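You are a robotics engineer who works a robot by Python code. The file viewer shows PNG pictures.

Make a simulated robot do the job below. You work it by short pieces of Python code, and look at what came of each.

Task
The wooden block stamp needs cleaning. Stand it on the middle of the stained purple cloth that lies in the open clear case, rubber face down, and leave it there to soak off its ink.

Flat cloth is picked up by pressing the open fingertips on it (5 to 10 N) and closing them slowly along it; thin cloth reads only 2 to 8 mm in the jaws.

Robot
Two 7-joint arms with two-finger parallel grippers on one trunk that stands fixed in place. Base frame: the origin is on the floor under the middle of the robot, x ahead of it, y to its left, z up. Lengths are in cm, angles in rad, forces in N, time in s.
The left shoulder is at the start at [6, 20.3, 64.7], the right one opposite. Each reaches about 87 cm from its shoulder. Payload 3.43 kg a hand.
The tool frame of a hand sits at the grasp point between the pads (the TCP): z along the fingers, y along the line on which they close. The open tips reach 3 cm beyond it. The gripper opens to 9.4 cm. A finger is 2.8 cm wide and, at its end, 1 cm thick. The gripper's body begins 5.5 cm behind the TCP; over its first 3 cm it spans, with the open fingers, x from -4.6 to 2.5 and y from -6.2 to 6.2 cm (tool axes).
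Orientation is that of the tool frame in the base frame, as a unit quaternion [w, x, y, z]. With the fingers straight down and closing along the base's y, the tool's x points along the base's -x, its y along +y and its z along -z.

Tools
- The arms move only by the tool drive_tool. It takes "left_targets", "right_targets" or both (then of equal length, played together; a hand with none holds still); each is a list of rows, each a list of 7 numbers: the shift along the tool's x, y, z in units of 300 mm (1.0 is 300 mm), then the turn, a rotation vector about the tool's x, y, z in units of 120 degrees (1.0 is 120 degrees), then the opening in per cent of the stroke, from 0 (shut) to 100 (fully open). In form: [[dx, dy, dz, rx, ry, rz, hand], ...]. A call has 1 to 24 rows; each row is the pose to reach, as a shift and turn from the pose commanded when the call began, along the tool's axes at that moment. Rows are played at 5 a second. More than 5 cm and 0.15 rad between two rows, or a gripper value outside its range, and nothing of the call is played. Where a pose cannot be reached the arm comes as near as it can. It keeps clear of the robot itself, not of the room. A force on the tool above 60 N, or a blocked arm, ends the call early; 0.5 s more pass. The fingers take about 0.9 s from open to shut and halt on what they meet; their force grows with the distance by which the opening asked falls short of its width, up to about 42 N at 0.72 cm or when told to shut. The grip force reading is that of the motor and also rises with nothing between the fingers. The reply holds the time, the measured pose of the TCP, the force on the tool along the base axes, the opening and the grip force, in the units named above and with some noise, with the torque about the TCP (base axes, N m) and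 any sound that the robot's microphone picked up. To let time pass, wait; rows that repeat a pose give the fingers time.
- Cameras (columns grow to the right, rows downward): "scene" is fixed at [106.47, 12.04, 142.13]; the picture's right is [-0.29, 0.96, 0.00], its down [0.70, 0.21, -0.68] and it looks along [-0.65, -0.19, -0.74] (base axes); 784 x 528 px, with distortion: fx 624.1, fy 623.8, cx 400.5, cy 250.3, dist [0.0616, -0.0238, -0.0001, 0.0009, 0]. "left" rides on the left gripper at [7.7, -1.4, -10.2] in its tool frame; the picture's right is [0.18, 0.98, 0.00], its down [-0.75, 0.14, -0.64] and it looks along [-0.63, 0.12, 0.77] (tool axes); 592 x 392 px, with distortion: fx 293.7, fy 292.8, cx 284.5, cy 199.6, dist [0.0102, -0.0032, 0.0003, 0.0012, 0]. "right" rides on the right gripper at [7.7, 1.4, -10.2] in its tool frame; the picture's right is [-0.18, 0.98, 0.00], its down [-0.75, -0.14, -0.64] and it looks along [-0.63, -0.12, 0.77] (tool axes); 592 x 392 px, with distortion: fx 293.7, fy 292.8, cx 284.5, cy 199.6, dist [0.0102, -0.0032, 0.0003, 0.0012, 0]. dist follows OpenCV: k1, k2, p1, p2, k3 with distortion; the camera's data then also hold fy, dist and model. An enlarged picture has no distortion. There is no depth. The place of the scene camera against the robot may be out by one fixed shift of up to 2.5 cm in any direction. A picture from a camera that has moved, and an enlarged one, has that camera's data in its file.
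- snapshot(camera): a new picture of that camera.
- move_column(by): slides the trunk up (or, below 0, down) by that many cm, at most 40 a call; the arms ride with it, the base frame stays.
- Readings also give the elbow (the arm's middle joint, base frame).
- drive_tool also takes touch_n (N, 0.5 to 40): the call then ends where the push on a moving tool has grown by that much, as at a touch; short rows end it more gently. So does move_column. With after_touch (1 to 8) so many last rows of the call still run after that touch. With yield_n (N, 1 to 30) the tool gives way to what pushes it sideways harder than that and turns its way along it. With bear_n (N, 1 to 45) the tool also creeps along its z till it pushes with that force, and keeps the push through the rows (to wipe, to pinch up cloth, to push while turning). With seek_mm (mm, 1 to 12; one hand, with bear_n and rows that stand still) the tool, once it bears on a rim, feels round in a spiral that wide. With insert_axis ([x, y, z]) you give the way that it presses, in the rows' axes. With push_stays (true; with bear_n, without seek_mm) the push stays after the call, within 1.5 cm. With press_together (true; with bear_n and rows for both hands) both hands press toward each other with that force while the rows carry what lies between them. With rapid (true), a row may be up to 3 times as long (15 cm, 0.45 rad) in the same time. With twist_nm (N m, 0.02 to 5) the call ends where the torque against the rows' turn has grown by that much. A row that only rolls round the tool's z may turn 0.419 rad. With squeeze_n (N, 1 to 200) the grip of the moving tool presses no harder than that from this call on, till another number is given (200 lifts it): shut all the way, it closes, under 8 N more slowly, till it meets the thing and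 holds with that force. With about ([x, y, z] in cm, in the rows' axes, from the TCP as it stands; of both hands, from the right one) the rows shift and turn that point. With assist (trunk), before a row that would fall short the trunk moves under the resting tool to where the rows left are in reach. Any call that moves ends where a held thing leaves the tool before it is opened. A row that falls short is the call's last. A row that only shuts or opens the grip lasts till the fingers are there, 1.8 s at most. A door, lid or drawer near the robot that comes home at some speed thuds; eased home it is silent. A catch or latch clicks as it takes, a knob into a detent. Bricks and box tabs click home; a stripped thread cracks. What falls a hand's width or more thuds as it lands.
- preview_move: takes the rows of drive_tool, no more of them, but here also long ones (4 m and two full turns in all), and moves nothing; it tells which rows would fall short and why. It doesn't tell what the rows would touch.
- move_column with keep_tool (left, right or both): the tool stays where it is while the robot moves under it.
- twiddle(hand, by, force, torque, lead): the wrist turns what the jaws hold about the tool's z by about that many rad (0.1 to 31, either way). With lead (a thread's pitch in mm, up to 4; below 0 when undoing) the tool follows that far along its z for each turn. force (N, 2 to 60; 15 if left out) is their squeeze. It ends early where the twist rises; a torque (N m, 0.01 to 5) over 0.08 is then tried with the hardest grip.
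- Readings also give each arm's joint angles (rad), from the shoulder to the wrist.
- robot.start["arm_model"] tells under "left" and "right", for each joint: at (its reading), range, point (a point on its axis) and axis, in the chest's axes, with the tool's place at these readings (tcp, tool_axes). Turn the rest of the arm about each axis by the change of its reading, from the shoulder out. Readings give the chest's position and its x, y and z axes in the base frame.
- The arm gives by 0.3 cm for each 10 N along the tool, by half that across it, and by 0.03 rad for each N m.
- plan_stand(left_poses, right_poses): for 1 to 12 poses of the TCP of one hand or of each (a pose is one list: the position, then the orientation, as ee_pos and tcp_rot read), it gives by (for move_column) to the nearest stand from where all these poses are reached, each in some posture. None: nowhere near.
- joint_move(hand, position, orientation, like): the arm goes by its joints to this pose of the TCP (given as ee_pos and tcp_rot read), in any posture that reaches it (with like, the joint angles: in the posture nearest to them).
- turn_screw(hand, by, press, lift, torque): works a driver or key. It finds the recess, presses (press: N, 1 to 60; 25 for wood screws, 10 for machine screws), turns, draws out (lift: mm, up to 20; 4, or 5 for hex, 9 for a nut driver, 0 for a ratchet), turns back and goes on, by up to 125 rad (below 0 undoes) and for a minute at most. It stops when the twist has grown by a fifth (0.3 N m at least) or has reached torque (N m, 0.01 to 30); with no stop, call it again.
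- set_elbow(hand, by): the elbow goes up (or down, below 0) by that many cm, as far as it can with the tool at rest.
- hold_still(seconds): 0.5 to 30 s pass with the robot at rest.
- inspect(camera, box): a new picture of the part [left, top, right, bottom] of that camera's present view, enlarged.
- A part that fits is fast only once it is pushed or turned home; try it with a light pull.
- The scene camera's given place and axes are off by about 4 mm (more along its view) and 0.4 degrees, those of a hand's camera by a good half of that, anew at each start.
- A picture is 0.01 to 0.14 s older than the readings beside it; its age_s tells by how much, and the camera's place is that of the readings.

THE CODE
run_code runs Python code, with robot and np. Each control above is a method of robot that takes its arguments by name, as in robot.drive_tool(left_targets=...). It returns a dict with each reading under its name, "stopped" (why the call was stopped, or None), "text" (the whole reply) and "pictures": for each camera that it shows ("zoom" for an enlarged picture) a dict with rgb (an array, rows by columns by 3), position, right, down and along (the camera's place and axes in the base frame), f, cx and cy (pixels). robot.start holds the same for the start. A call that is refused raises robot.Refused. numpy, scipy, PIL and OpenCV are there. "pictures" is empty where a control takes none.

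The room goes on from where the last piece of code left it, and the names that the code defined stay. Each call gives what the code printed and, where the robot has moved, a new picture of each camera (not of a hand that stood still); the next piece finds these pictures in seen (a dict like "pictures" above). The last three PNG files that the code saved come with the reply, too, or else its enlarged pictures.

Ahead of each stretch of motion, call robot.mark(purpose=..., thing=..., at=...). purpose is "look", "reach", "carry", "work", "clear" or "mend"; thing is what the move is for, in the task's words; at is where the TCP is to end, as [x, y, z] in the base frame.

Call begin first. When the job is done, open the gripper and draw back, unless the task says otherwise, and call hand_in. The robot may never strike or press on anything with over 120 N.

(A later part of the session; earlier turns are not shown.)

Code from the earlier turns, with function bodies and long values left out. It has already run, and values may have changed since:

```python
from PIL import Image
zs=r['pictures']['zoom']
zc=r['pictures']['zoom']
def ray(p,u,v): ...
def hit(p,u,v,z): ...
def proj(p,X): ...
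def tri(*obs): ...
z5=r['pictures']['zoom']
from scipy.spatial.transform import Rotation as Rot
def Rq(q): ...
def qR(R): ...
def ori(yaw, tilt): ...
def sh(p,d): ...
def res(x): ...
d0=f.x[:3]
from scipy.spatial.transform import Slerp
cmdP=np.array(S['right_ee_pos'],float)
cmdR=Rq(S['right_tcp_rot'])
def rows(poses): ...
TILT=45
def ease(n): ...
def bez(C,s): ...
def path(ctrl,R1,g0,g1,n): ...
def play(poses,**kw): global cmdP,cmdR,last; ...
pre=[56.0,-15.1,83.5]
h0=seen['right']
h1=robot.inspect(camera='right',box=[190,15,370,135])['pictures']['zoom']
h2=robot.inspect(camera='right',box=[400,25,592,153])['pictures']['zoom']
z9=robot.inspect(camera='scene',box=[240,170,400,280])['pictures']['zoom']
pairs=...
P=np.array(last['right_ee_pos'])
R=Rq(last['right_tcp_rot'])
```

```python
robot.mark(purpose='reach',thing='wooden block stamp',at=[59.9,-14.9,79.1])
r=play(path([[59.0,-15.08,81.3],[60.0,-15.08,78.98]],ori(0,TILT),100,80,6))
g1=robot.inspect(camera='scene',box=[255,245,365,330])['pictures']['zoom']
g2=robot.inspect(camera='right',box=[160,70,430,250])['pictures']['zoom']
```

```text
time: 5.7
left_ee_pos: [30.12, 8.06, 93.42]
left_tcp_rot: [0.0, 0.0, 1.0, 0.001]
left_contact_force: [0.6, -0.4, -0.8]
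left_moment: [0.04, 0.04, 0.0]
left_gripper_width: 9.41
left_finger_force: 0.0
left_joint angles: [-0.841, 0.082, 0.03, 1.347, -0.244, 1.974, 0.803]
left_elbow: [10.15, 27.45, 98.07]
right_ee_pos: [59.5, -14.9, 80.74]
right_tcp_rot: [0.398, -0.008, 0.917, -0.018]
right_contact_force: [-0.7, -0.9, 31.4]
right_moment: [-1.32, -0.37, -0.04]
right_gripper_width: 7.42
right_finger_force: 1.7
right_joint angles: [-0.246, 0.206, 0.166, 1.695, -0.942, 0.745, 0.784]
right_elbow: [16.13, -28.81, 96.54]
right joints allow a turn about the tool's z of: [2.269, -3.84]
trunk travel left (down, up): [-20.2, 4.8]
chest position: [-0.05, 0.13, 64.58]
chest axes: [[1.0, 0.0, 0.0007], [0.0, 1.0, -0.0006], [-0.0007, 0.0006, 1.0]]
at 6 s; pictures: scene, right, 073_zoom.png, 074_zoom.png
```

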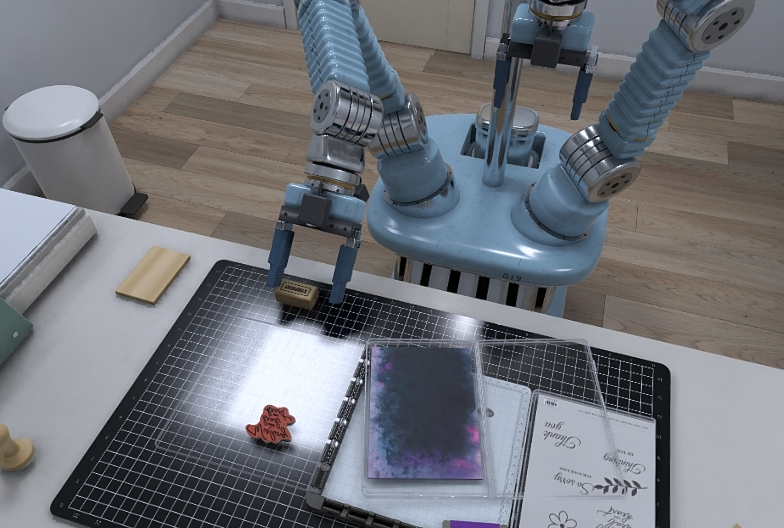

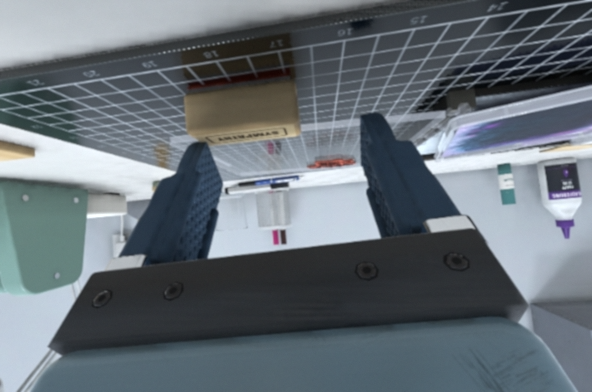

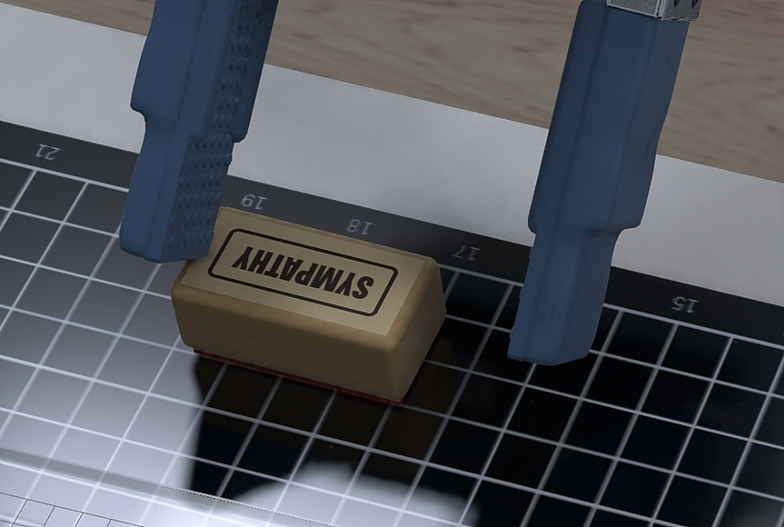

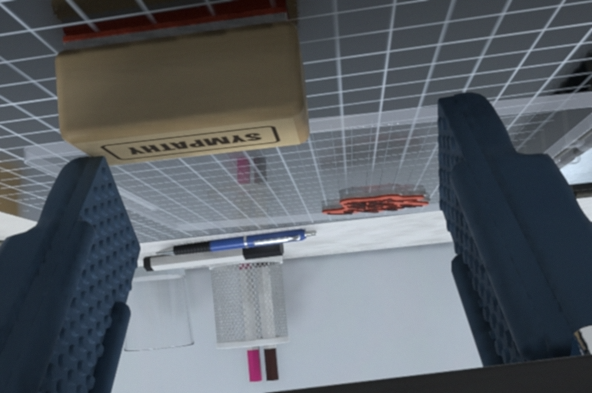

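```python
pp=[hit(sh(g1,d0),u,v,78.04) for u,v in [(222,211),(427,259),(386,336),(181,284)]]
print(pp,np.mean(pp,0))
e=(pp[1]-pp[0])+(pp[2]-pp[3]); print('yaw',np.degrees(np.arctan2(-e[0],e[1])))
print(hit(sh(g1,d0),195,355,75.65),hit(sh(g1,d0),402,405,75.65),'before',hit(sh(zs,d0),238,339,75.65),hit(sh(zs,d0),514,408,75.65))
print(hit(g2,63,33,75.6),hit(g2,286,3,75.6))
```

```text
[array([ 59.63, -19.01,  78.04]), array([ 59.6 , -14.34,  78.04]), array([ 61.75, -14.38,  78.04]), array([ 61.71, -19.01,  78.04])] [ 60.67 -16.69  78.04]
yaw -0.09425091077331967
[ 61.74 -19.06  75.65] [ 61.7  -14.32  75.65] before [ 62.02 -17.39  75.65] [ 62.03 -12.59  75.65]
[ 59.34 -18.75  75.6 ] [ 59.56 -14.07  75.6 ]
at 6 s; pictures: none, as the robot has not moved
```

```python
robot.mark(purpose='mend',thing='wooden block stamp',at=[59.5,-16.7,81.5])
O=ori(0,TILT)
r=play([([59.8,-15.08,80.2],O,80),([59.65,-15.1,81.4],O,80),([59.6,-15.5,81.8],O,84),([59.6,-16.4,81.7],O,90),([59.6,-16.8,81.4],O,92)])
g1=robot.inspect(camera='scene',box=[255,245,365,330])['pictures']['zoom']
```

```text
time: 7.4
left_ee_pos: [30.22, 7.9, 93.31]
left_tcp_rot: [-0.001, 0.0, 1.0, 0.001]
left_contact_force: [-0.2, 0.5, 0.6]
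left_moment: [-0.01, -0.02, 0.02]
left_gripper_width: 9.41
left_finger_force: 0.1
left_joint angles: [-0.843, 0.084, 0.03, 1.342, -0.246, 1.979, 0.805]
left_elbow: [10.18, 27.25, 97.99]
right_ee_pos: [59.51, -16.71, 81.51]
right_tcp_rot: [0.382, 0.001, 0.924, 0.0]
right_contact_force: [-0.5, 0.3, 0.7]
right_moment: [0.0, -0.02, -0.01]
right_gripper_width: 8.72
right_finger_force: 0.0
right_joint angles: [-0.199, 0.185, 0.176, 1.651, -0.813, 0.768, 0.661]
right_elbow: [15.35, -29.14, 96.53]
right joints allow a turn about the tool's z of: [2.443, -3.665]
trunk travel left (down, up): [-20.2, 4.8]
chest position: [0.11, -0.06, 64.61]
chest axes: [[1.0, 0.0, -0.0018], [0.0, 1.0, 0.0002], [0.0018, -0.0002, 1.0]]
at 7 s; pictures: scene, right, 077_zoom.png
```

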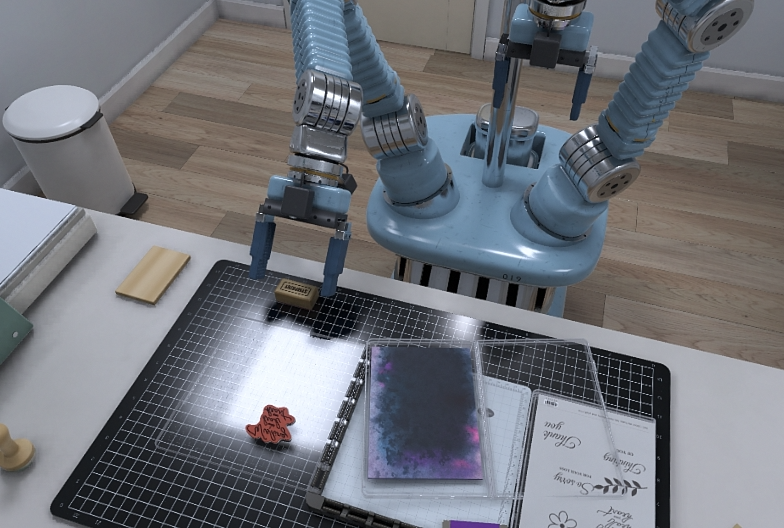

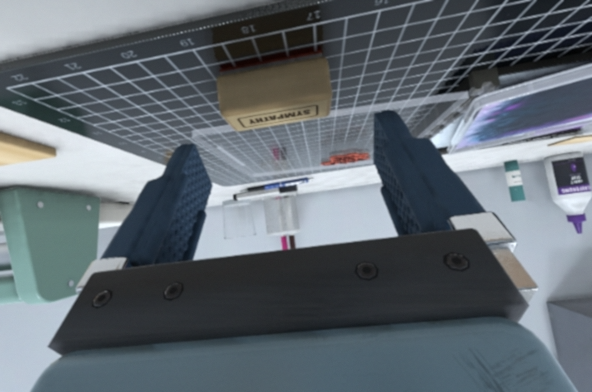

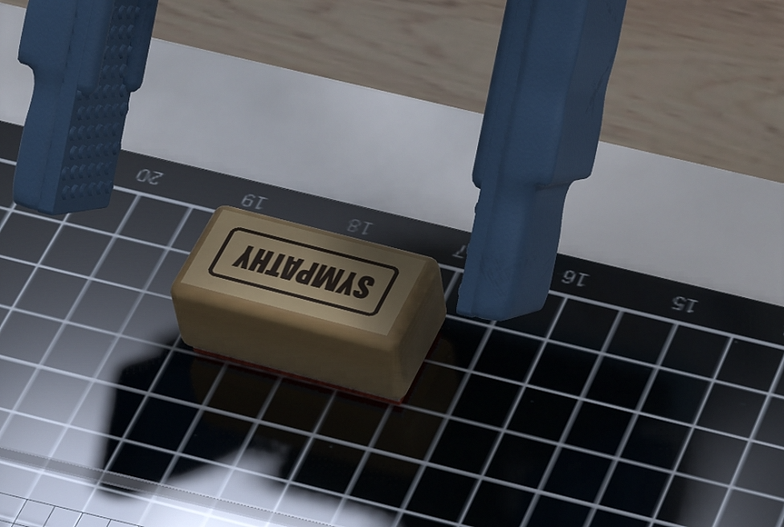

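```python
robot.mark(purpose='reach',thing='wooden block stamp',at=[59.5,-16.7,79.1])
r=play(path([[59.6,-16.8,78.98]],O,92,92,4),touch_n=5)
g1=robot.inspect(camera='scene',box=[255,245,365,330])['pictures']['zoom']
```

```text
time: 9.0
left_ee_pos: [30.22, 7.9, 93.3]
left_tcp_rot: [-0.001, 0.0, 1.0, 0.001]
left_contact_force: [-0.2, -1.2, -0.1]
left_moment: [0.01, -0.03, 0.01]
left_gripper_width: 9.41
left_finger_force: 0.0
left_joint angles: [-0.843, 0.084, 0.03, 1.342, -0.246, 1.977, 0.805]
left_elbow: [10.18, 27.25, 97.99]
right_ee_pos: [59.37, -16.8, 79.15]
right_tcp_rot: [0.382, 0.001, 0.924, 0.0]
right_contact_force: [-0.8, -0.6, -0.8]
right_moment: [-0.01, 0.0, -0.02]
right_gripper_width: 8.72
right_finger_force: 0.1
right_joint angles: [-0.197, 0.185, 0.157, 1.723, -0.86, 0.703, 0.721]
right_elbow: [15.85, -29.06, 96.63]
right joints allow a turn about the tool's z of: [2.269, -3.84]
trunk travel left (down, up): [-20.2, 4.8]
chest position: [0.12, -0.06, 64.61]
chest axes: [[1.0, 0.0, -0.0018], [0.0, 1.0, 0.0002], [0.0018, -0.0002, 1.0]]
at 9 s; pictures: scene, right, 080_zoom.png
```

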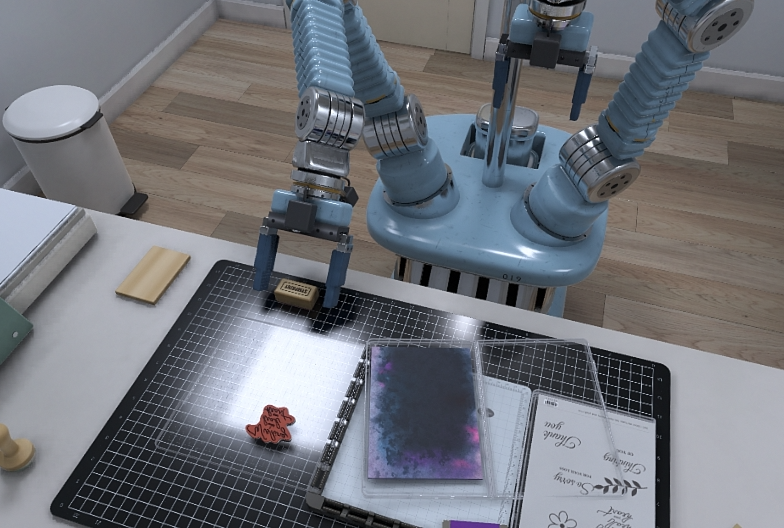

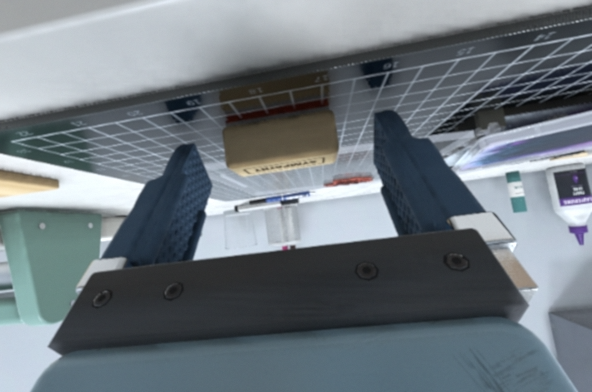

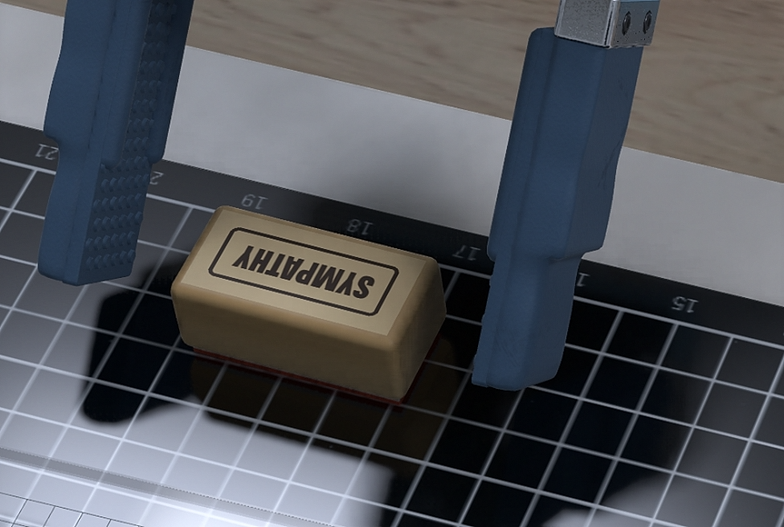

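```python
r=play([(cmdP,O,0)],squeeze_n=18)
g1=robot.inspect(camera='scene',box=[255,245,365,330])['pictures']['zoom']
g2=robot.inspect(camera='right',box=[180,80,390,220])['pictures']['zoom']
c1=robot.inspect(camera='scene',box=[330,310,630,528])['pictures']['zoom']
```

```text
time: 11.4
left_ee_pos: [30.21, 7.9, 93.29]
left_tcp_rot: [-0.001, 0.0, 1.0, 0.001]
left_contact_force: [0.1, -0.1, 0.5]
left_mean force: [0.06, 0.07, -0.01]
left_moment: [-0.05, 0.01, -0.01]
left_gripper_width: 9.41
left_finger_force: 0.0
left_joint angles: [-0.843, 0.082, 0.03, 1.342, -0.246, 1.977, 0.805]
left_elbow: [10.18, 27.25, 97.99]
right_ee_pos: [59.34, -16.68, 79.13]
right_tcp_rot: [0.384, 0.001, 0.923, 0.002]
right_contact_force: [0.8, 1.3, 1.0]
right_mean force: [0.42, -0.08, 0.23]
right_moment: [0.0, -0.04, 0.0]
right_gripper_width: 5.1
right_finger_force: 15.8
right_joint angles: [-0.195, 0.185, 0.157, 1.723, -0.859, 0.698, 0.719]
right_elbow: [15.62, -29.42, 96.65]
right joints allow a turn about the tool's z of: [2.269, -3.84]
trunk travel left (down, up): [-20.2, 4.8]
chest position: [0.11, -0.06, 64.61]
chest axes: [[1.0, 0.0, -0.0017], [0.0, 1.0, 0.0002], [0.0017, -0.0002, 1.0]]
at 11 s; pictures: scene, right, 083_zoom.png, 084_zoom.png, 085_zoom.png
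```

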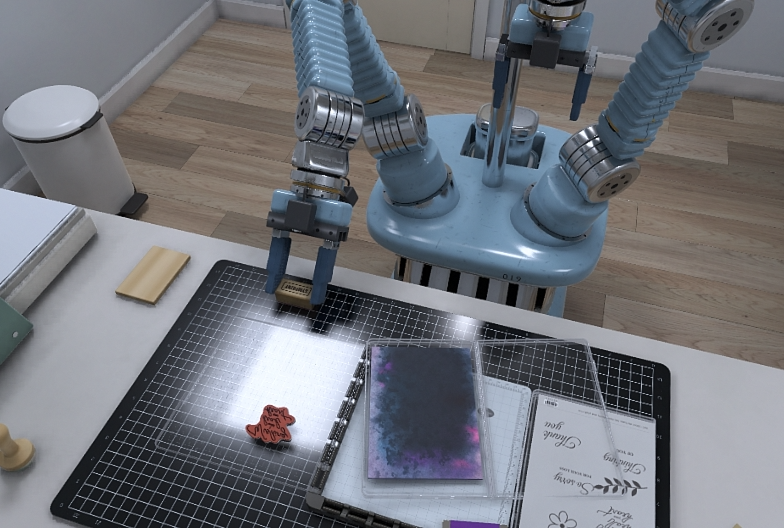

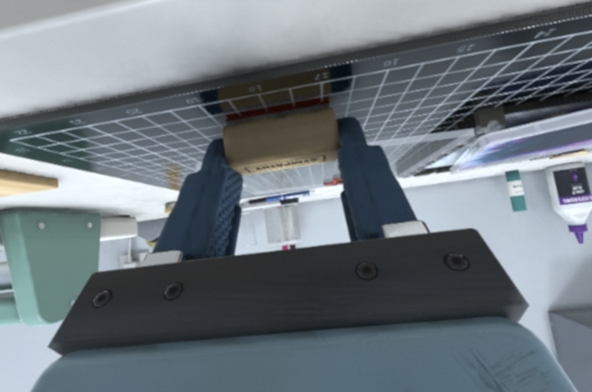

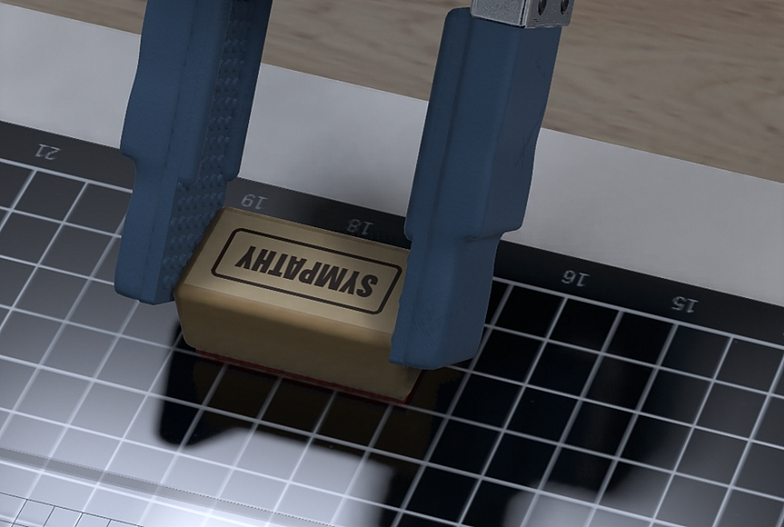

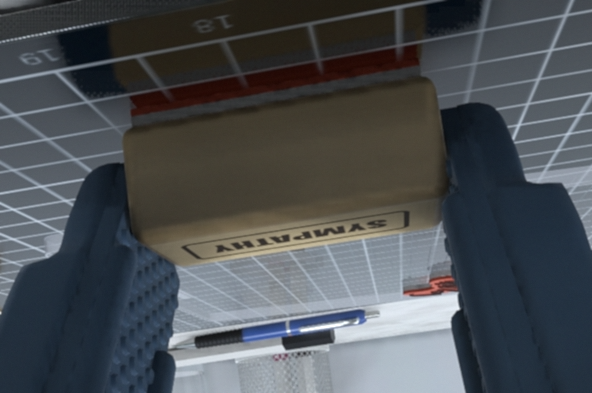

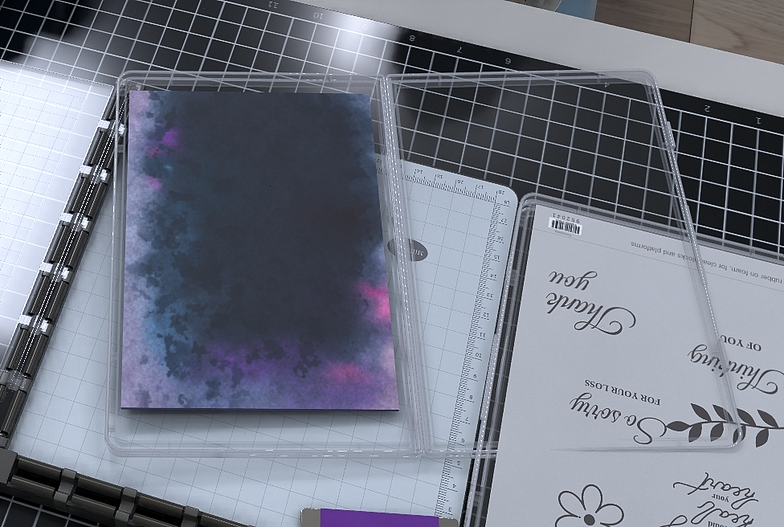

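```python
cor=[(130,91),(371,94),(398,409),(121,407)]
H=[np.array([u,v,1.]) for u,v in cor]
m=np.cross(np.cross(H[0],H[2]),np.cross(H[1],H[3])); m=m[:2]/m[2]
C=hit(sh(c1,d0),m[0],m[1],77.17); print('cloth middle',m,C)
off=Rq(last['right_tcp_rot']).inv().apply(np.array([60.72,-16.64,75.57])-np.array(last['right_ee_pos']))
O2=ori(16,TILT)
place=C-O2.apply(off); print('place',place)
bias=np.array([0.18,-0.05,-0.12])
hover=place+bias+[0,0,1.7]
ps=path([cmdP+[0,0,7],[63,-11,86],hover+[-1,-1.5,3.2],hover],O2,0,0,16)
for P,R,g in ps: print(P)
pv=robot.preview_move(right_targets=rows(ps))['text']; print(pv)
if 'every row' in pv:
    robot.mark(purpose='carry',thing='wooden block stamp',at=[float(round(a,1)) for a in place])
    r=play(ps)
    g1=robot.inspect(camera='scene',box=[330,310,530,500])['pictures']['zoom']
    g2=robot.inspect(camera='right',box=[180,80,390,220])['pictures']['zoom']
```

```text
cloth middle [254.96 239.28] [71.84  3.5  77.17]
place [70.54  3.1  80.73]
[ 59.6  -16.8   79.29]
[ 59.64 -16.74  80.11]
[ 59.77 -16.5   81.23]
[ 60.09 -15.95  82.43]
[ 60.67 -14.93  83.52]
[ 61.54 -13.38  84.38]
[ 62.71 -11.3   84.95]
[64.1 -8.8 85.2]
[65.6  -6.08 85.18]
[67.07 -3.42 84.93]
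[68.37 -1.07 84.49]
[69.39  0.76 83.95]
[70.08  1.99 83.36]
[70.48  2.68 82.84]
[70.67  2.98 82.46]
[70.72  3.05 82.31]
every row is in reach
time: 15.5
left_ee_pos: [30.21, 7.95, 93.29]
left_tcp_rot: [-0.001, 0.0, 1.0, 0.001]
left_contact_force: [0.2, 0.5, 1.0]
left_moment: [-0.01, -0.02, 0.0]
left_gripper_width: 9.41
left_finger_force: 0.0
left_joint angles: [-0.843, 0.082, 0.031, 1.344, -0.246, 1.977, 0.805]
left_elbow: [10.18, 27.25, 97.99]
right_ee_pos: [70.45, 3.14, 82.48]
right_tcp_rot: [0.379, -0.129, 0.915, 0.053]
right_contact_force: [-0.3, 0.1, 0.0]
right_moment: [0.01, 0.03, 0.02]
right_gripper_width: 5.1
right_finger_force: 15.8
right_joint angles: [-0.41, 0.775, 0.272, 0.869, -0.754, 0.977, 0.391]
right_elbow: [29.84, -17.14, 89.35]
right joints allow a turn about the tool's z of: [2.793, -3.491]
trunk travel left (down, up): [-20.2, 4.8]
chest position: [0.15, -0.03, 64.61]
chest axes: [[1.0, 0.0, -0.0023], [0.0, 1.0, -0.0004], [0.0023, 0.0004, 1.0]]
at 15 s; pictures: scene, right, 089_zoom.png, 090_zoom.png
```

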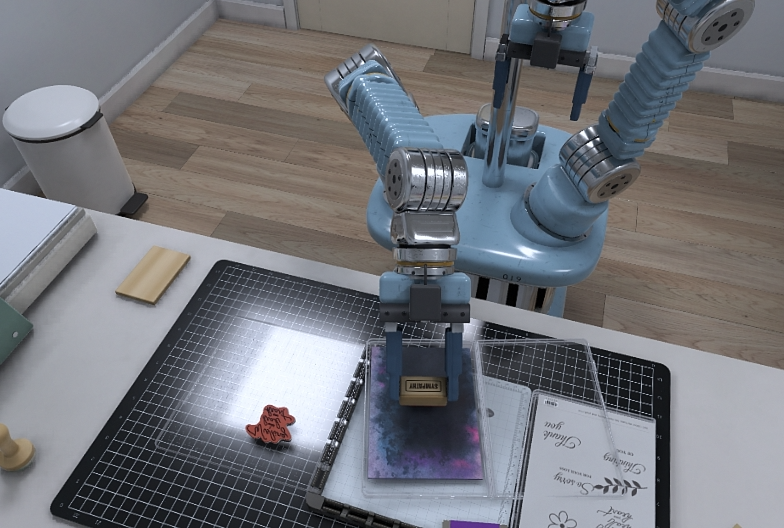

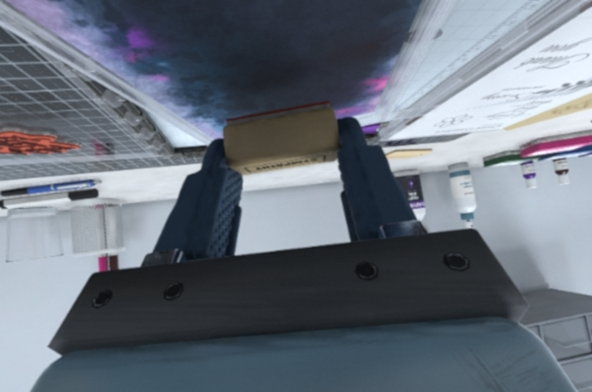

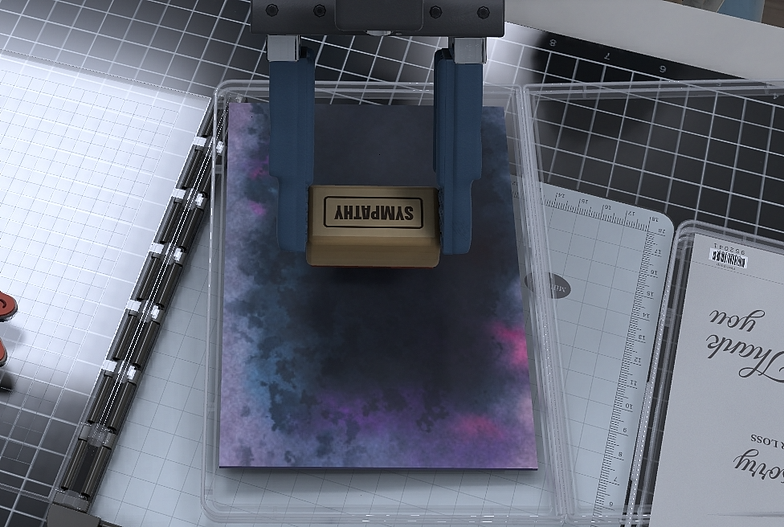

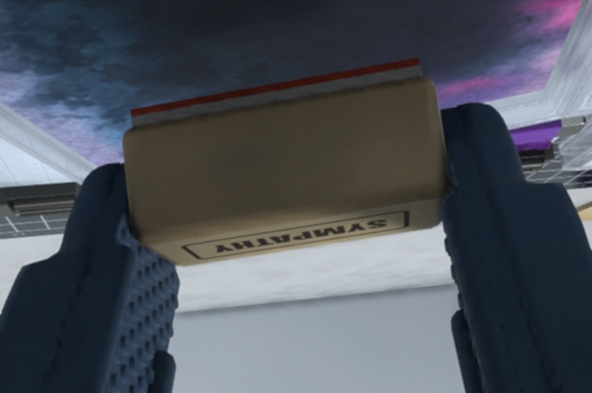

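```python
hh=seen['right']
print(tri((hh,139,38),(sh(z5,d0),203,243)),tri((hh,158,77),(sh(z5,d0),166,340)),tri((hh,377,83),(sh(zc,d0),376,298)))
top=hit(sh(g1,d0),373,212,81.38)
cc=np.mean([hit(sh(g1,d0),u,v,77.17) for u,v in [(229,103),(503,107),(537,468),(219,466)]],0)
print('stamp',top,'cloth',cc)
if np.linalg.norm((top-cc)[:2])<0.6:
    d=np.r_[(cc-top)[:2],0]
    P0=cmdP.copy()
    zsq=[0.35,0.75,1.1,1.3,1.45,1.6,1.72,1.84,1.96,2.08,2.2,2.32]
    r=play([(P0+d*min(1,z/1.1)-[0,0,z],O2,0) for z in zsq],touch_n=2.5)
    g1=robot.inspect(camera='scene',box=[330,310,530,500])['pictures']['zoom']
    g2=robot.inspect(camera='right',box=[180,60,390,200])['pictures']['zoom']
```

```text
(array([67.83, -1.75, 77.31]), [0.06, 0.06]) (array([70.43, -1.8 , 77.28]), [0.04, 0.04]) (array([72.88,  9.54, 76.83]), [0.07, 0.07])
stamp [71.55  3.32 81.38] cloth [71.81  3.44 77.17]
time: 18.2
left_ee_pos: [30.21, 7.95, 93.29]
left_tcp_rot: [-0.001, 0.0, 1.0, 0.001]
left_contact_force: [0.4, 0.5, 0.5]
left_moment: [0.0, -0.02, -0.01]
left_gripper_width: 9.41
left_finger_force: 0.0
left_joint angles: [-0.843, 0.082, 0.031, 1.344, -0.246, 1.977, 0.805]
left_elbow: [10.18, 27.25, 97.99]
right_ee_pos: [70.75, 3.34, 80.64]
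right_tcp_rot: [0.379, -0.128, 0.915, 0.052]
right_contact_force: [0.5, 1.2, 0.7]
right_moment: [-0.01, -0.02, 0.05]
right_gripper_width: 5.1
right_finger_force: 15.4
right_joint angles: [-0.401, 0.775, 0.258, 0.925, -0.761, 0.925, 0.419]
right_elbow: [30.23, -17.31, 89.46]
right joints allow a turn about the tool's z of: [3.142, -3.491]
trunk travel left (down, up): [-20.2, 4.8]
chest position: [0.14, -0.02, 64.61]
chest axes: [[1.0, 0.0, -0.0021], [0.0, 1.0, -0.0004], [0.0021, 0.0004, 1.0]]
stopped in row 11 (right hand): the force on the tool changed by as much as was asked; the commanded pose now lies on the row's line, as far along as the tool got
at 18 s; pictures: scene, right, 093_zoom.png, 094_zoom.png
```

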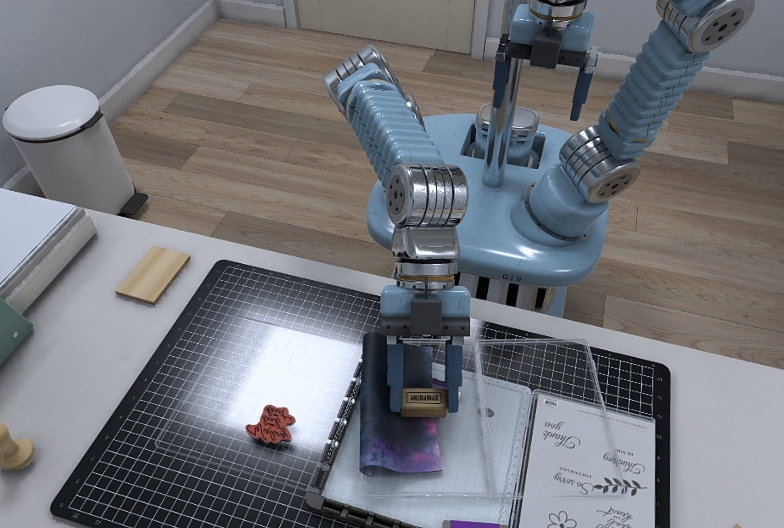

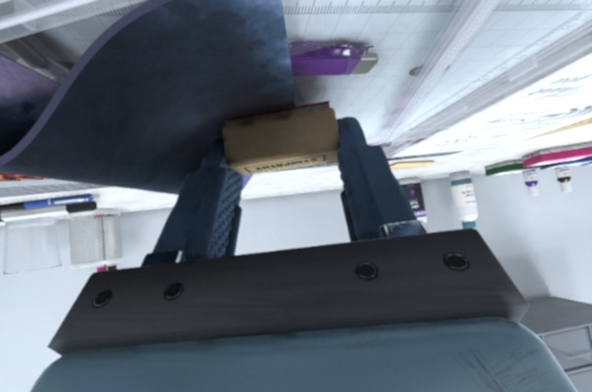

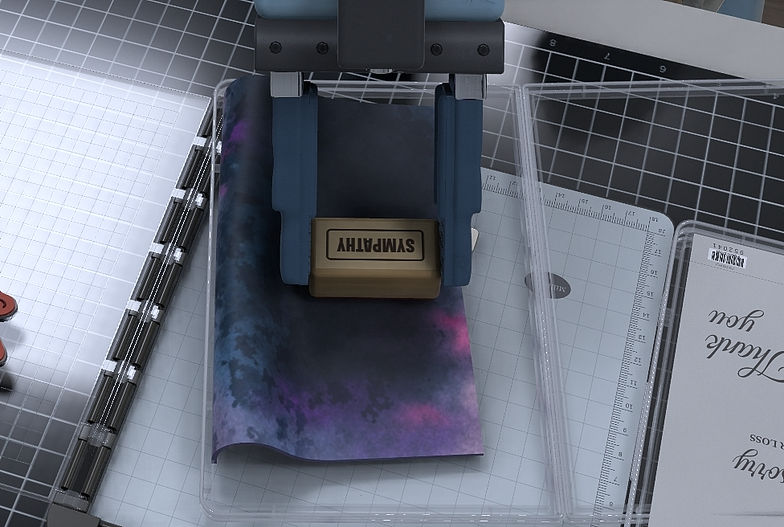

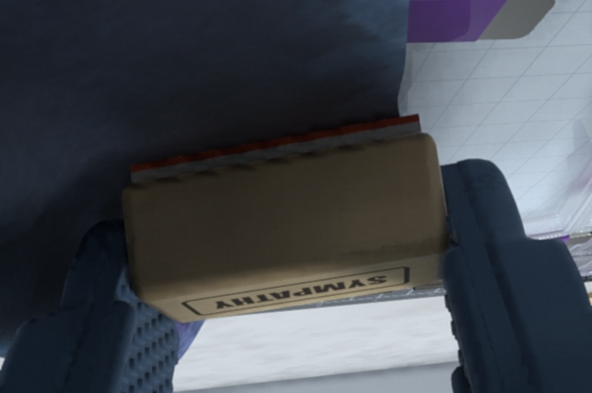

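```python
a=robot.inspect(camera='scene',box=[330,310,530,500]); print(a['text'])
g1=a['pictures']['zoom']
hh=robot.snapshot(camera='right')['pictures']['right']
a=robot.inspect(camera='scene',box=[330,310,530,500]); print(a['text'])
g3=a['pictures']['zoom']
Image.fromarray(g1['rgb']).save('a.png')
Image.fromarray(hh['rgb']).resize((1184,784),Image.LANCZOS).rotate(180).save('b.png')
Image.fromarray(g3['rgb']).save('c.png')
```

```text
2.80 times; it has an f, cx and cy of its own
2.80 times; it has an f, cx and cy of its own
at 19 s; pictures: a.png, b.png, c.png
```

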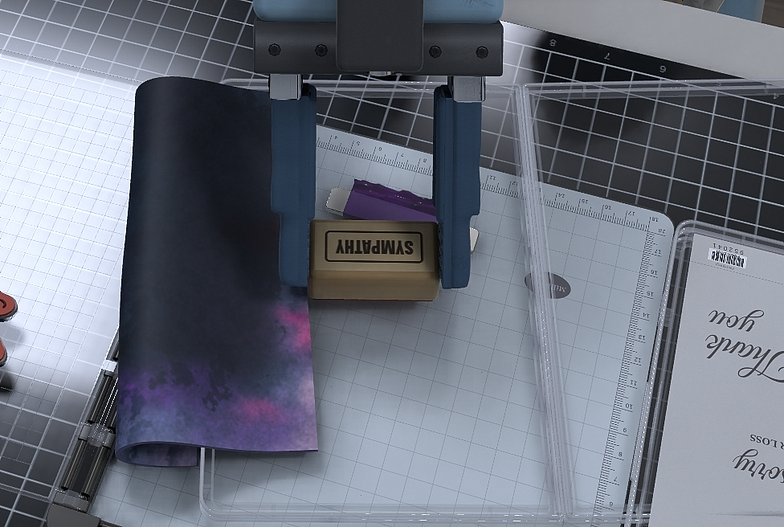

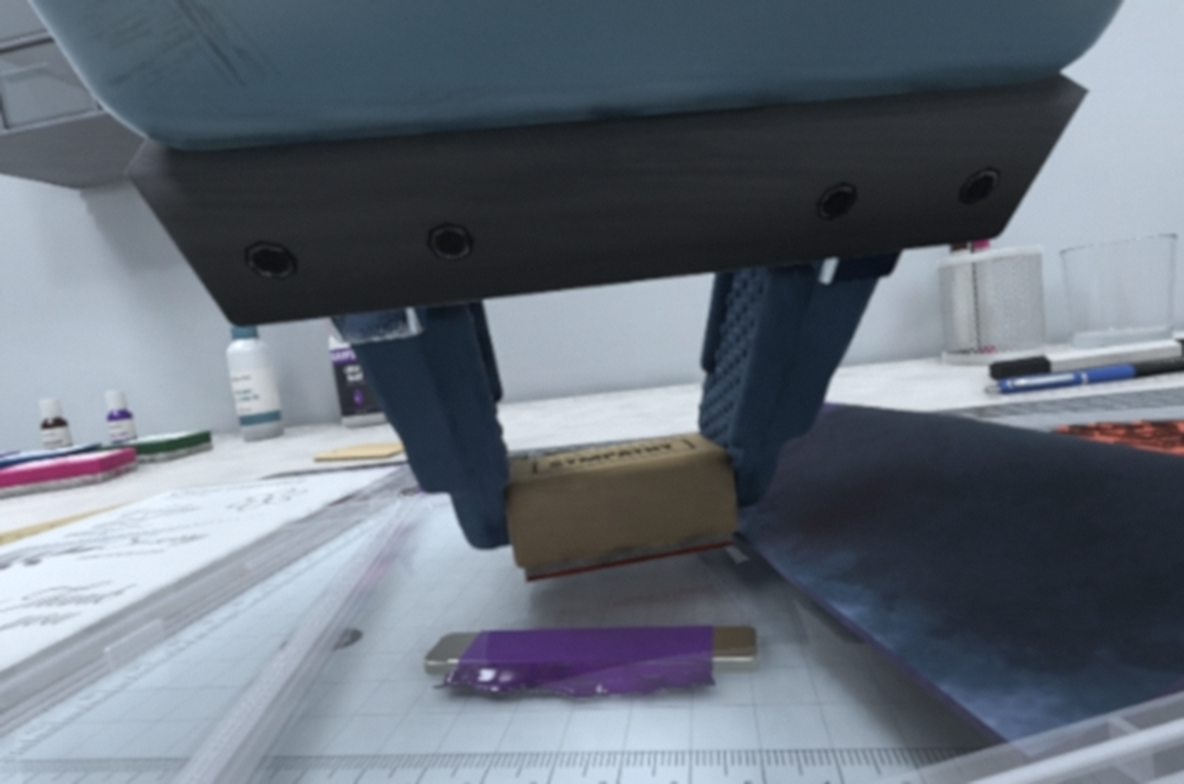

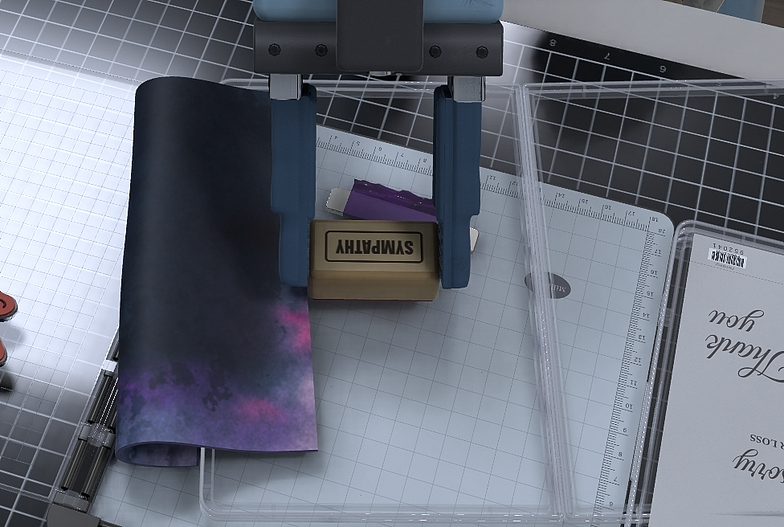

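```python
ztouch=80.64
tgt=np.array([66.5,1.5,85.3])
ps=path([cmdP+[0,0.2,3.0],tgt],O2,0,0,8)
pv=robot.preview_move(right_targets=rows(ps))['text']; print(pv)
robot.mark(purpose='mend',thing='wooden block stamp',at=list(map(float,tgt)))
r=play(ps)
g1=robot.inspect(camera='scene',box=[310,310,510,510])['pictures']['zoom']
g4=robot.inspect(camera='scene',box=[320,440,420,510])['pictures']['zoom']
```

```text
every row is in reach
time: 21.0
left_ee_pos: [30.22, 7.94, 93.29]
left_tcp_rot: [-0.001, 0.0, 1.0, 0.001]
left_contact_force: [0.0, 1.4, 0.7]
left_moment: [0.0, -0.02, -0.01]
left_gripper_width: 9.41
left_finger_force: 0.0
left_joint angles: [-0.843, 0.082, 0.03, 1.342, -0.246, 1.977, 0.805]
left_elbow: [10.18, 27.25, 97.99]
right_ee_pos: [66.56, 1.26, 85.43]
right_tcp_rot: [0.379, -0.128, 0.915, 0.053]
right_contact_force: [-0.7, 0.2, -0.3]
right_moment: [-0.03, -0.01, 0.02]
right_gripper_width: 5.1
right_finger_force: 15.7
right_joint angles: [-0.414, 0.621, 0.265, 1.04, -0.737, 0.976, 0.429]
right_elbow: [26.58, -19.61, 92.3]
right joints allow a turn about the tool's z of: [3.316, -3.491]
trunk travel left (down, up): [-20.2, 4.8]
chest position: [0.14, -0.03, 64.61]
chest axes: [[1.0, 0.0, -0.0021], [0.0, 1.0, -0.0003], [0.0021, 0.0003, 1.0]]
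at 21 s; pictures: scene, right, 101_zoom.png, 102_zoom.png
```

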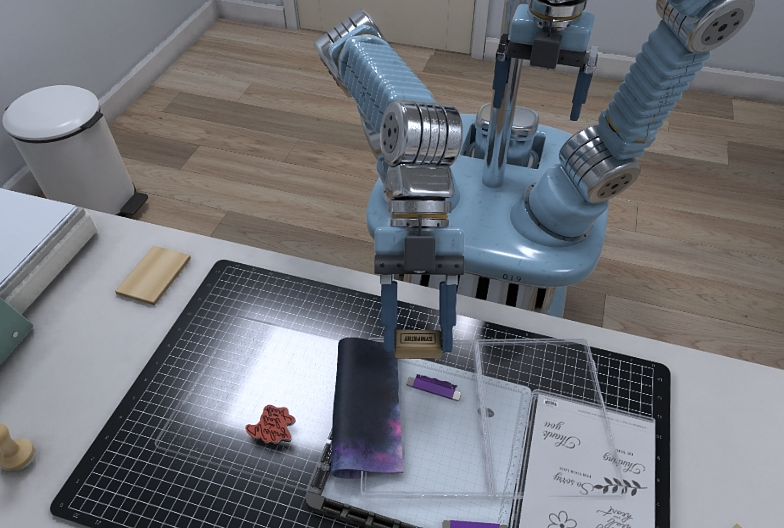

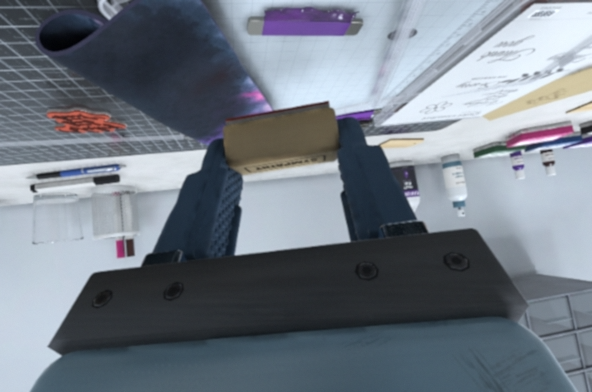

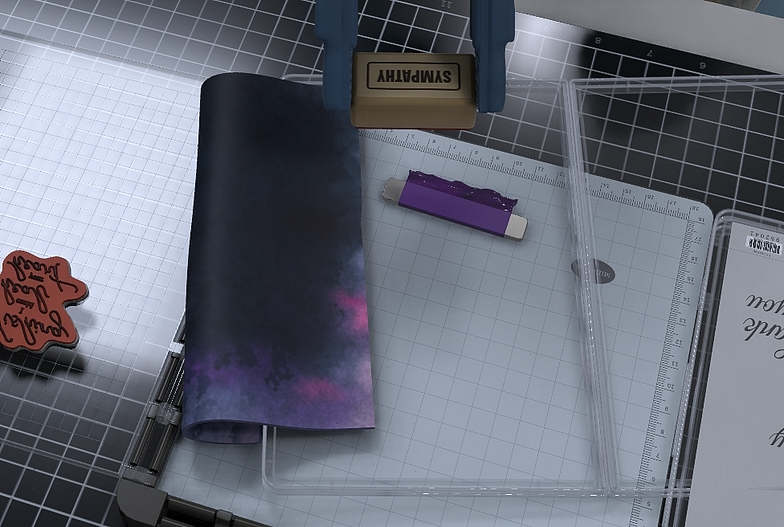

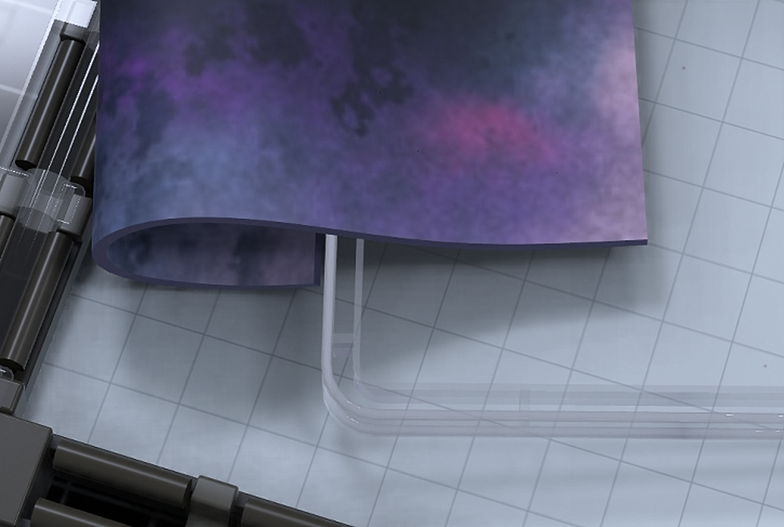

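```python
hh=seen['right']
h3=robot.inspect(camera='right',box=[20,0,280,172])['pictures']['zoom']
Image.fromarray(h3['rgb']).resize((1184,786),Image.LANCZOS).save('h3.png')
g5=robot.inspect(camera='scene',box=[320,322,420,392])['pictures']['zoom']
Image.fromarray(g5['rgb']).save('g5.png')
h4=robot.inspect(camera='right',box=[240,0,500,172])['pictures']['zoom']
Image.fromarray(h4['rgb']).resize((1184,786),Image.LANCZOS).save('h4.png')
C0=np.array([71.82,3.47,0]); U=np.array([np.cos(np.radians(16.5)),np.sin(np.radians(16.5)),0]); V=np.array([-U[1],U[0],0]); Z=np.array([0,0,1.])
def uvz(X): X=np.array(X); return np.array([(X-C0)@U,(X-C0)@V,X[2]])
def W(u,v,z): return C0+u*U+v*V+z*Z
print('orig',[uvz(hit(sh(zc,d0),u,v,z)) for (u,v),z in zip(cor,(77.35,76.85,76.85,77.35))])
print('far corner',uvz(hit(sh(g4,d0),647,241,77.2)),'loop',uvz(hit(sh(g4,d0),92,252,78)),'tucked',uvz(hit(sh(g4,d0),320,286,77)),'wall',uvz(hit(sh(g4,d0),330,300,77.8)))
```

```text
orig [array([-7.97, -6.03, 77.35]), array([-8.18,  6.  , 76.85]), array([ 7.87,  6.01, 76.85]), array([ 8.04, -5.85, 77.35])]
far corner [ 7.36 -2.18 77.2 ] loop [ 7.88 -9.67 78.  ] tucked [ 7.92 -6.64 77.  ] wall [ 8.44 -6.44 77.8 ]
at 21 s; pictures: h3.png, g5.png, h4.png
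```

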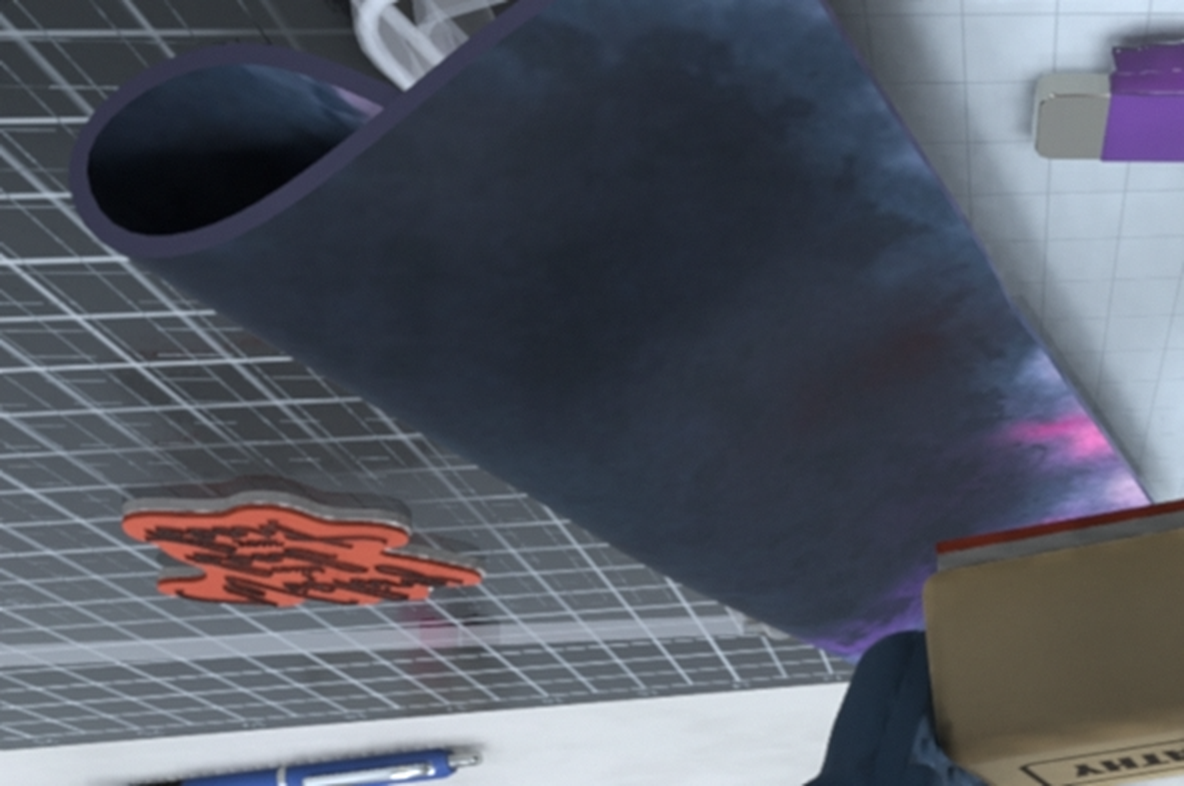

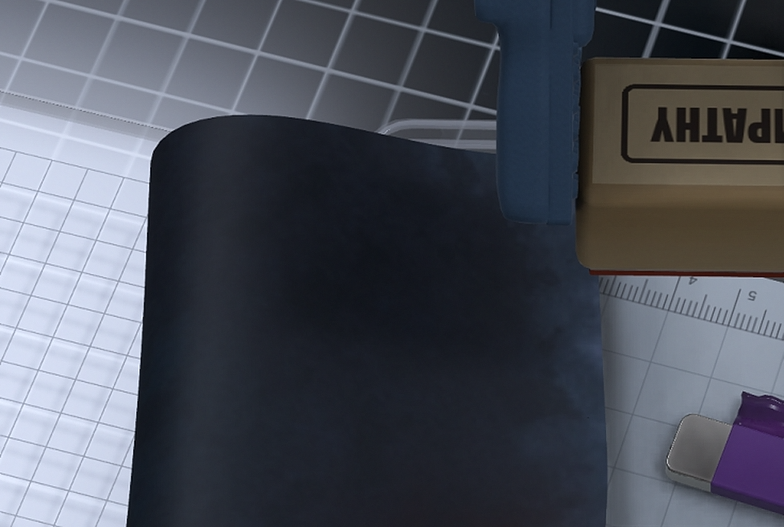

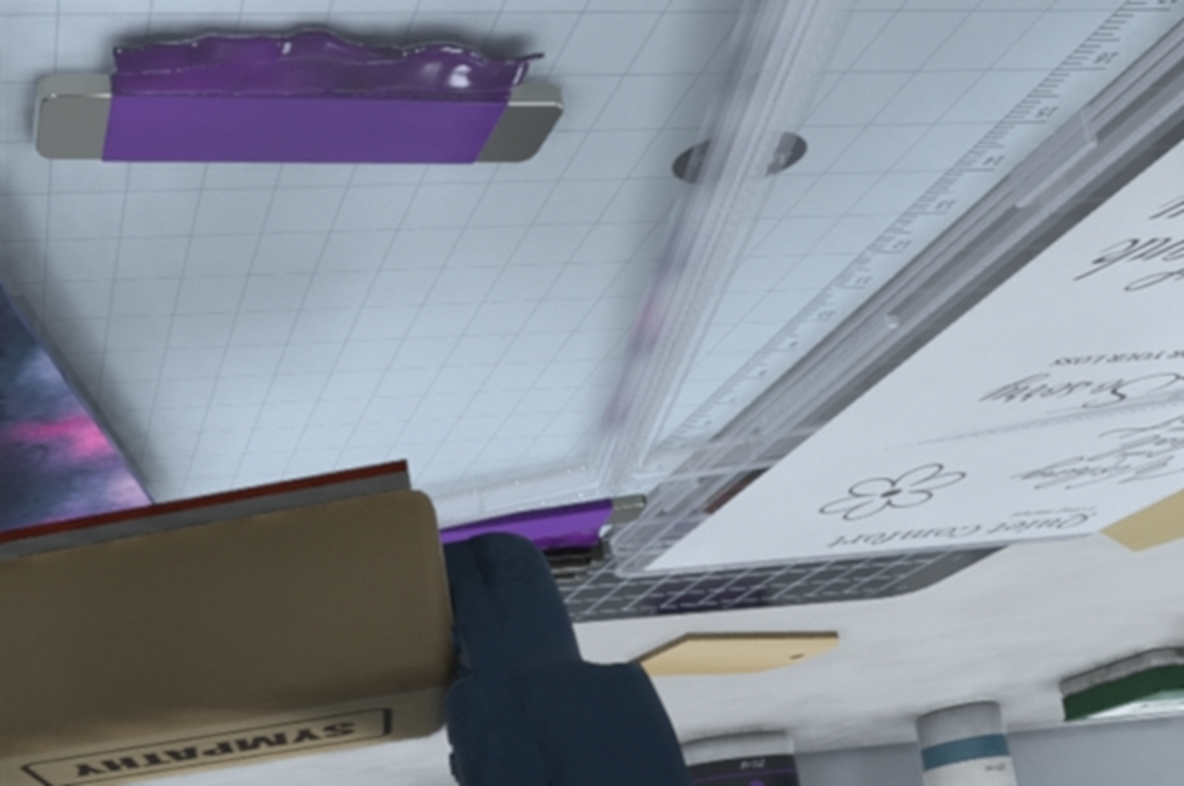

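```python
def T2(a,b):
    X,e=tri(a,(sh(b[0],d0),b[1],b[2])); return uvz(X),e
print('pink',T2((h3,1075/2,433/2),(g1,352,308)))
print('near loop top',T2((h3,165/2,258/2),(g5,240,116)))
print('near loop outer',T2((h3,70/2,170/2),(g5,151,160)))
def hitu(p,a,b,u):
    o,d=ray(p,a,b); t=(u-(o-C0)@U)/(d@U); return uvz(o+t*d)
for u in (-8.0,-8.4):
    print(u,[hitu(h3,a/2,b/2,u) for a,b in [(550,0),(420,105),(300,205),(165,258),(90,225),(70,170),(130,78),(240,42),(380,85)]])
    print(u,[hitu(sh(g5,d0),a,b,u) for a,b in [(495,153),(390,134),(300,119),(240,116),(180,128),(151,160)]])
print('far',[hitu(sh(g4,d0),a,b,7.7) for a,b in [(647,241),(480,244),(330,229),(200,218),(130,225),(92,252),(150,282),(250,289),(320,286)]])
print('case',[uvz(hit(sh(g1,d0),a,b,z)) for a,b,z in [(268,488,77.8),(596,490,77.3),(612,490,77.3),(563,82,77.3),(285,77,77.8)]])
for T in (30,35,40,45,50):
    for hand in ('left','right'):
        R=ori(16.5,T); lo=R.apply([1.3,0,3])
        r=robot.plan_stand(**{hand+'_poses':[list(W(0,-6,77.3)-lo)+qR(R),list(W(0,-6,81)-lo)+qR(R),list(W(0,5,79)-lo)+qR(R)]})
        print(T,hand,r['text'])
```

```text
pink (array([ 2.31, -2.91, 77.2 ]), [0.21, 0.21])
near loop top (array([-8.21, -8.68, 79.11]), [0.1, 0.1])
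near loop outer (array([ -8.05, -10.01,  77.9 ]), [0.09, 0.09])
-8.0 [array([-8.  , -5.02, 77.36]), array([-8.  , -6.36, 78.05]), array([-8.  , -7.61, 78.73]), array([-8.  , -9.  , 78.94]), array([-8.  , -9.76, 78.45]), array([-8.  , -9.94, 77.86]), array([-8.  , -9.26, 77.1 ]), array([-8.  , -8.1 , 77.01]), array([-8.  , -6.73, 77.77])]
-8.0 [array([-8.  , -4.57, 78.3 ]), array([-8.  , -6.23, 78.82]), array([-8.  , -7.63, 79.23]), array([-8.  , -8.57, 79.3 ]), array([-8.  , -9.54, 78.97]), array([ -8.  , -10.07,  78.07])]
-8.4 [array([-8.4 , -4.79, 77.75]), array([-8.4 , -6.07, 78.41]), array([-8.4 , -7.27, 79.06]), array([-8.4 , -8.61, 79.26]), array([-8.4 , -9.34, 78.79]), array([-8.4 , -9.52, 78.23]), array([-8.4 , -8.86, 77.49]), array([-8.4 , -7.75, 77.41]), array([-8.4 , -6.43, 78.14])]
-8.4 [array([-8.4 , -4.59, 77.71]), array([-8.4 , -6.26, 78.24]), array([-8.4 , -7.68, 78.65]), array([-8.4 , -8.63, 78.73]), array([-8.4 , -9.61, 78.39]), array([ -8.4 , -10.14,  77.48])]
far [array([ 7.7 , -2.18, 78.01]), array([ 7.7 , -4.44, 77.89]), array([ 7.7 , -6.45, 78.35]), array([ 7.7 , -8.18, 78.69]), array([ 7.7 , -9.14, 78.45]), array([ 7.7 , -9.72, 77.57]), array([ 7.7 , -9.  , 76.59]), array([ 7.7 , -7.64, 76.37]), array([ 7.7 , -6.67, 76.48])]
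case [array([ 9.99, -6.24, 77.8 ]), array([ 9.82,  6.32, 77.3 ]), array([ 9.82,  6.93, 77.3 ]), array([-8.94,  6.47, 77.3 ]), array([-8.82, -6.29, 77.8 ])]
30 left by: None
30 right by: None
35 left by: None
35 right by: None
40 left by: None
40 right by: None
45 left by: None
45 right by: None
50 left by: None
50 right by: 0.0
at 21 s; pictures: scene
```

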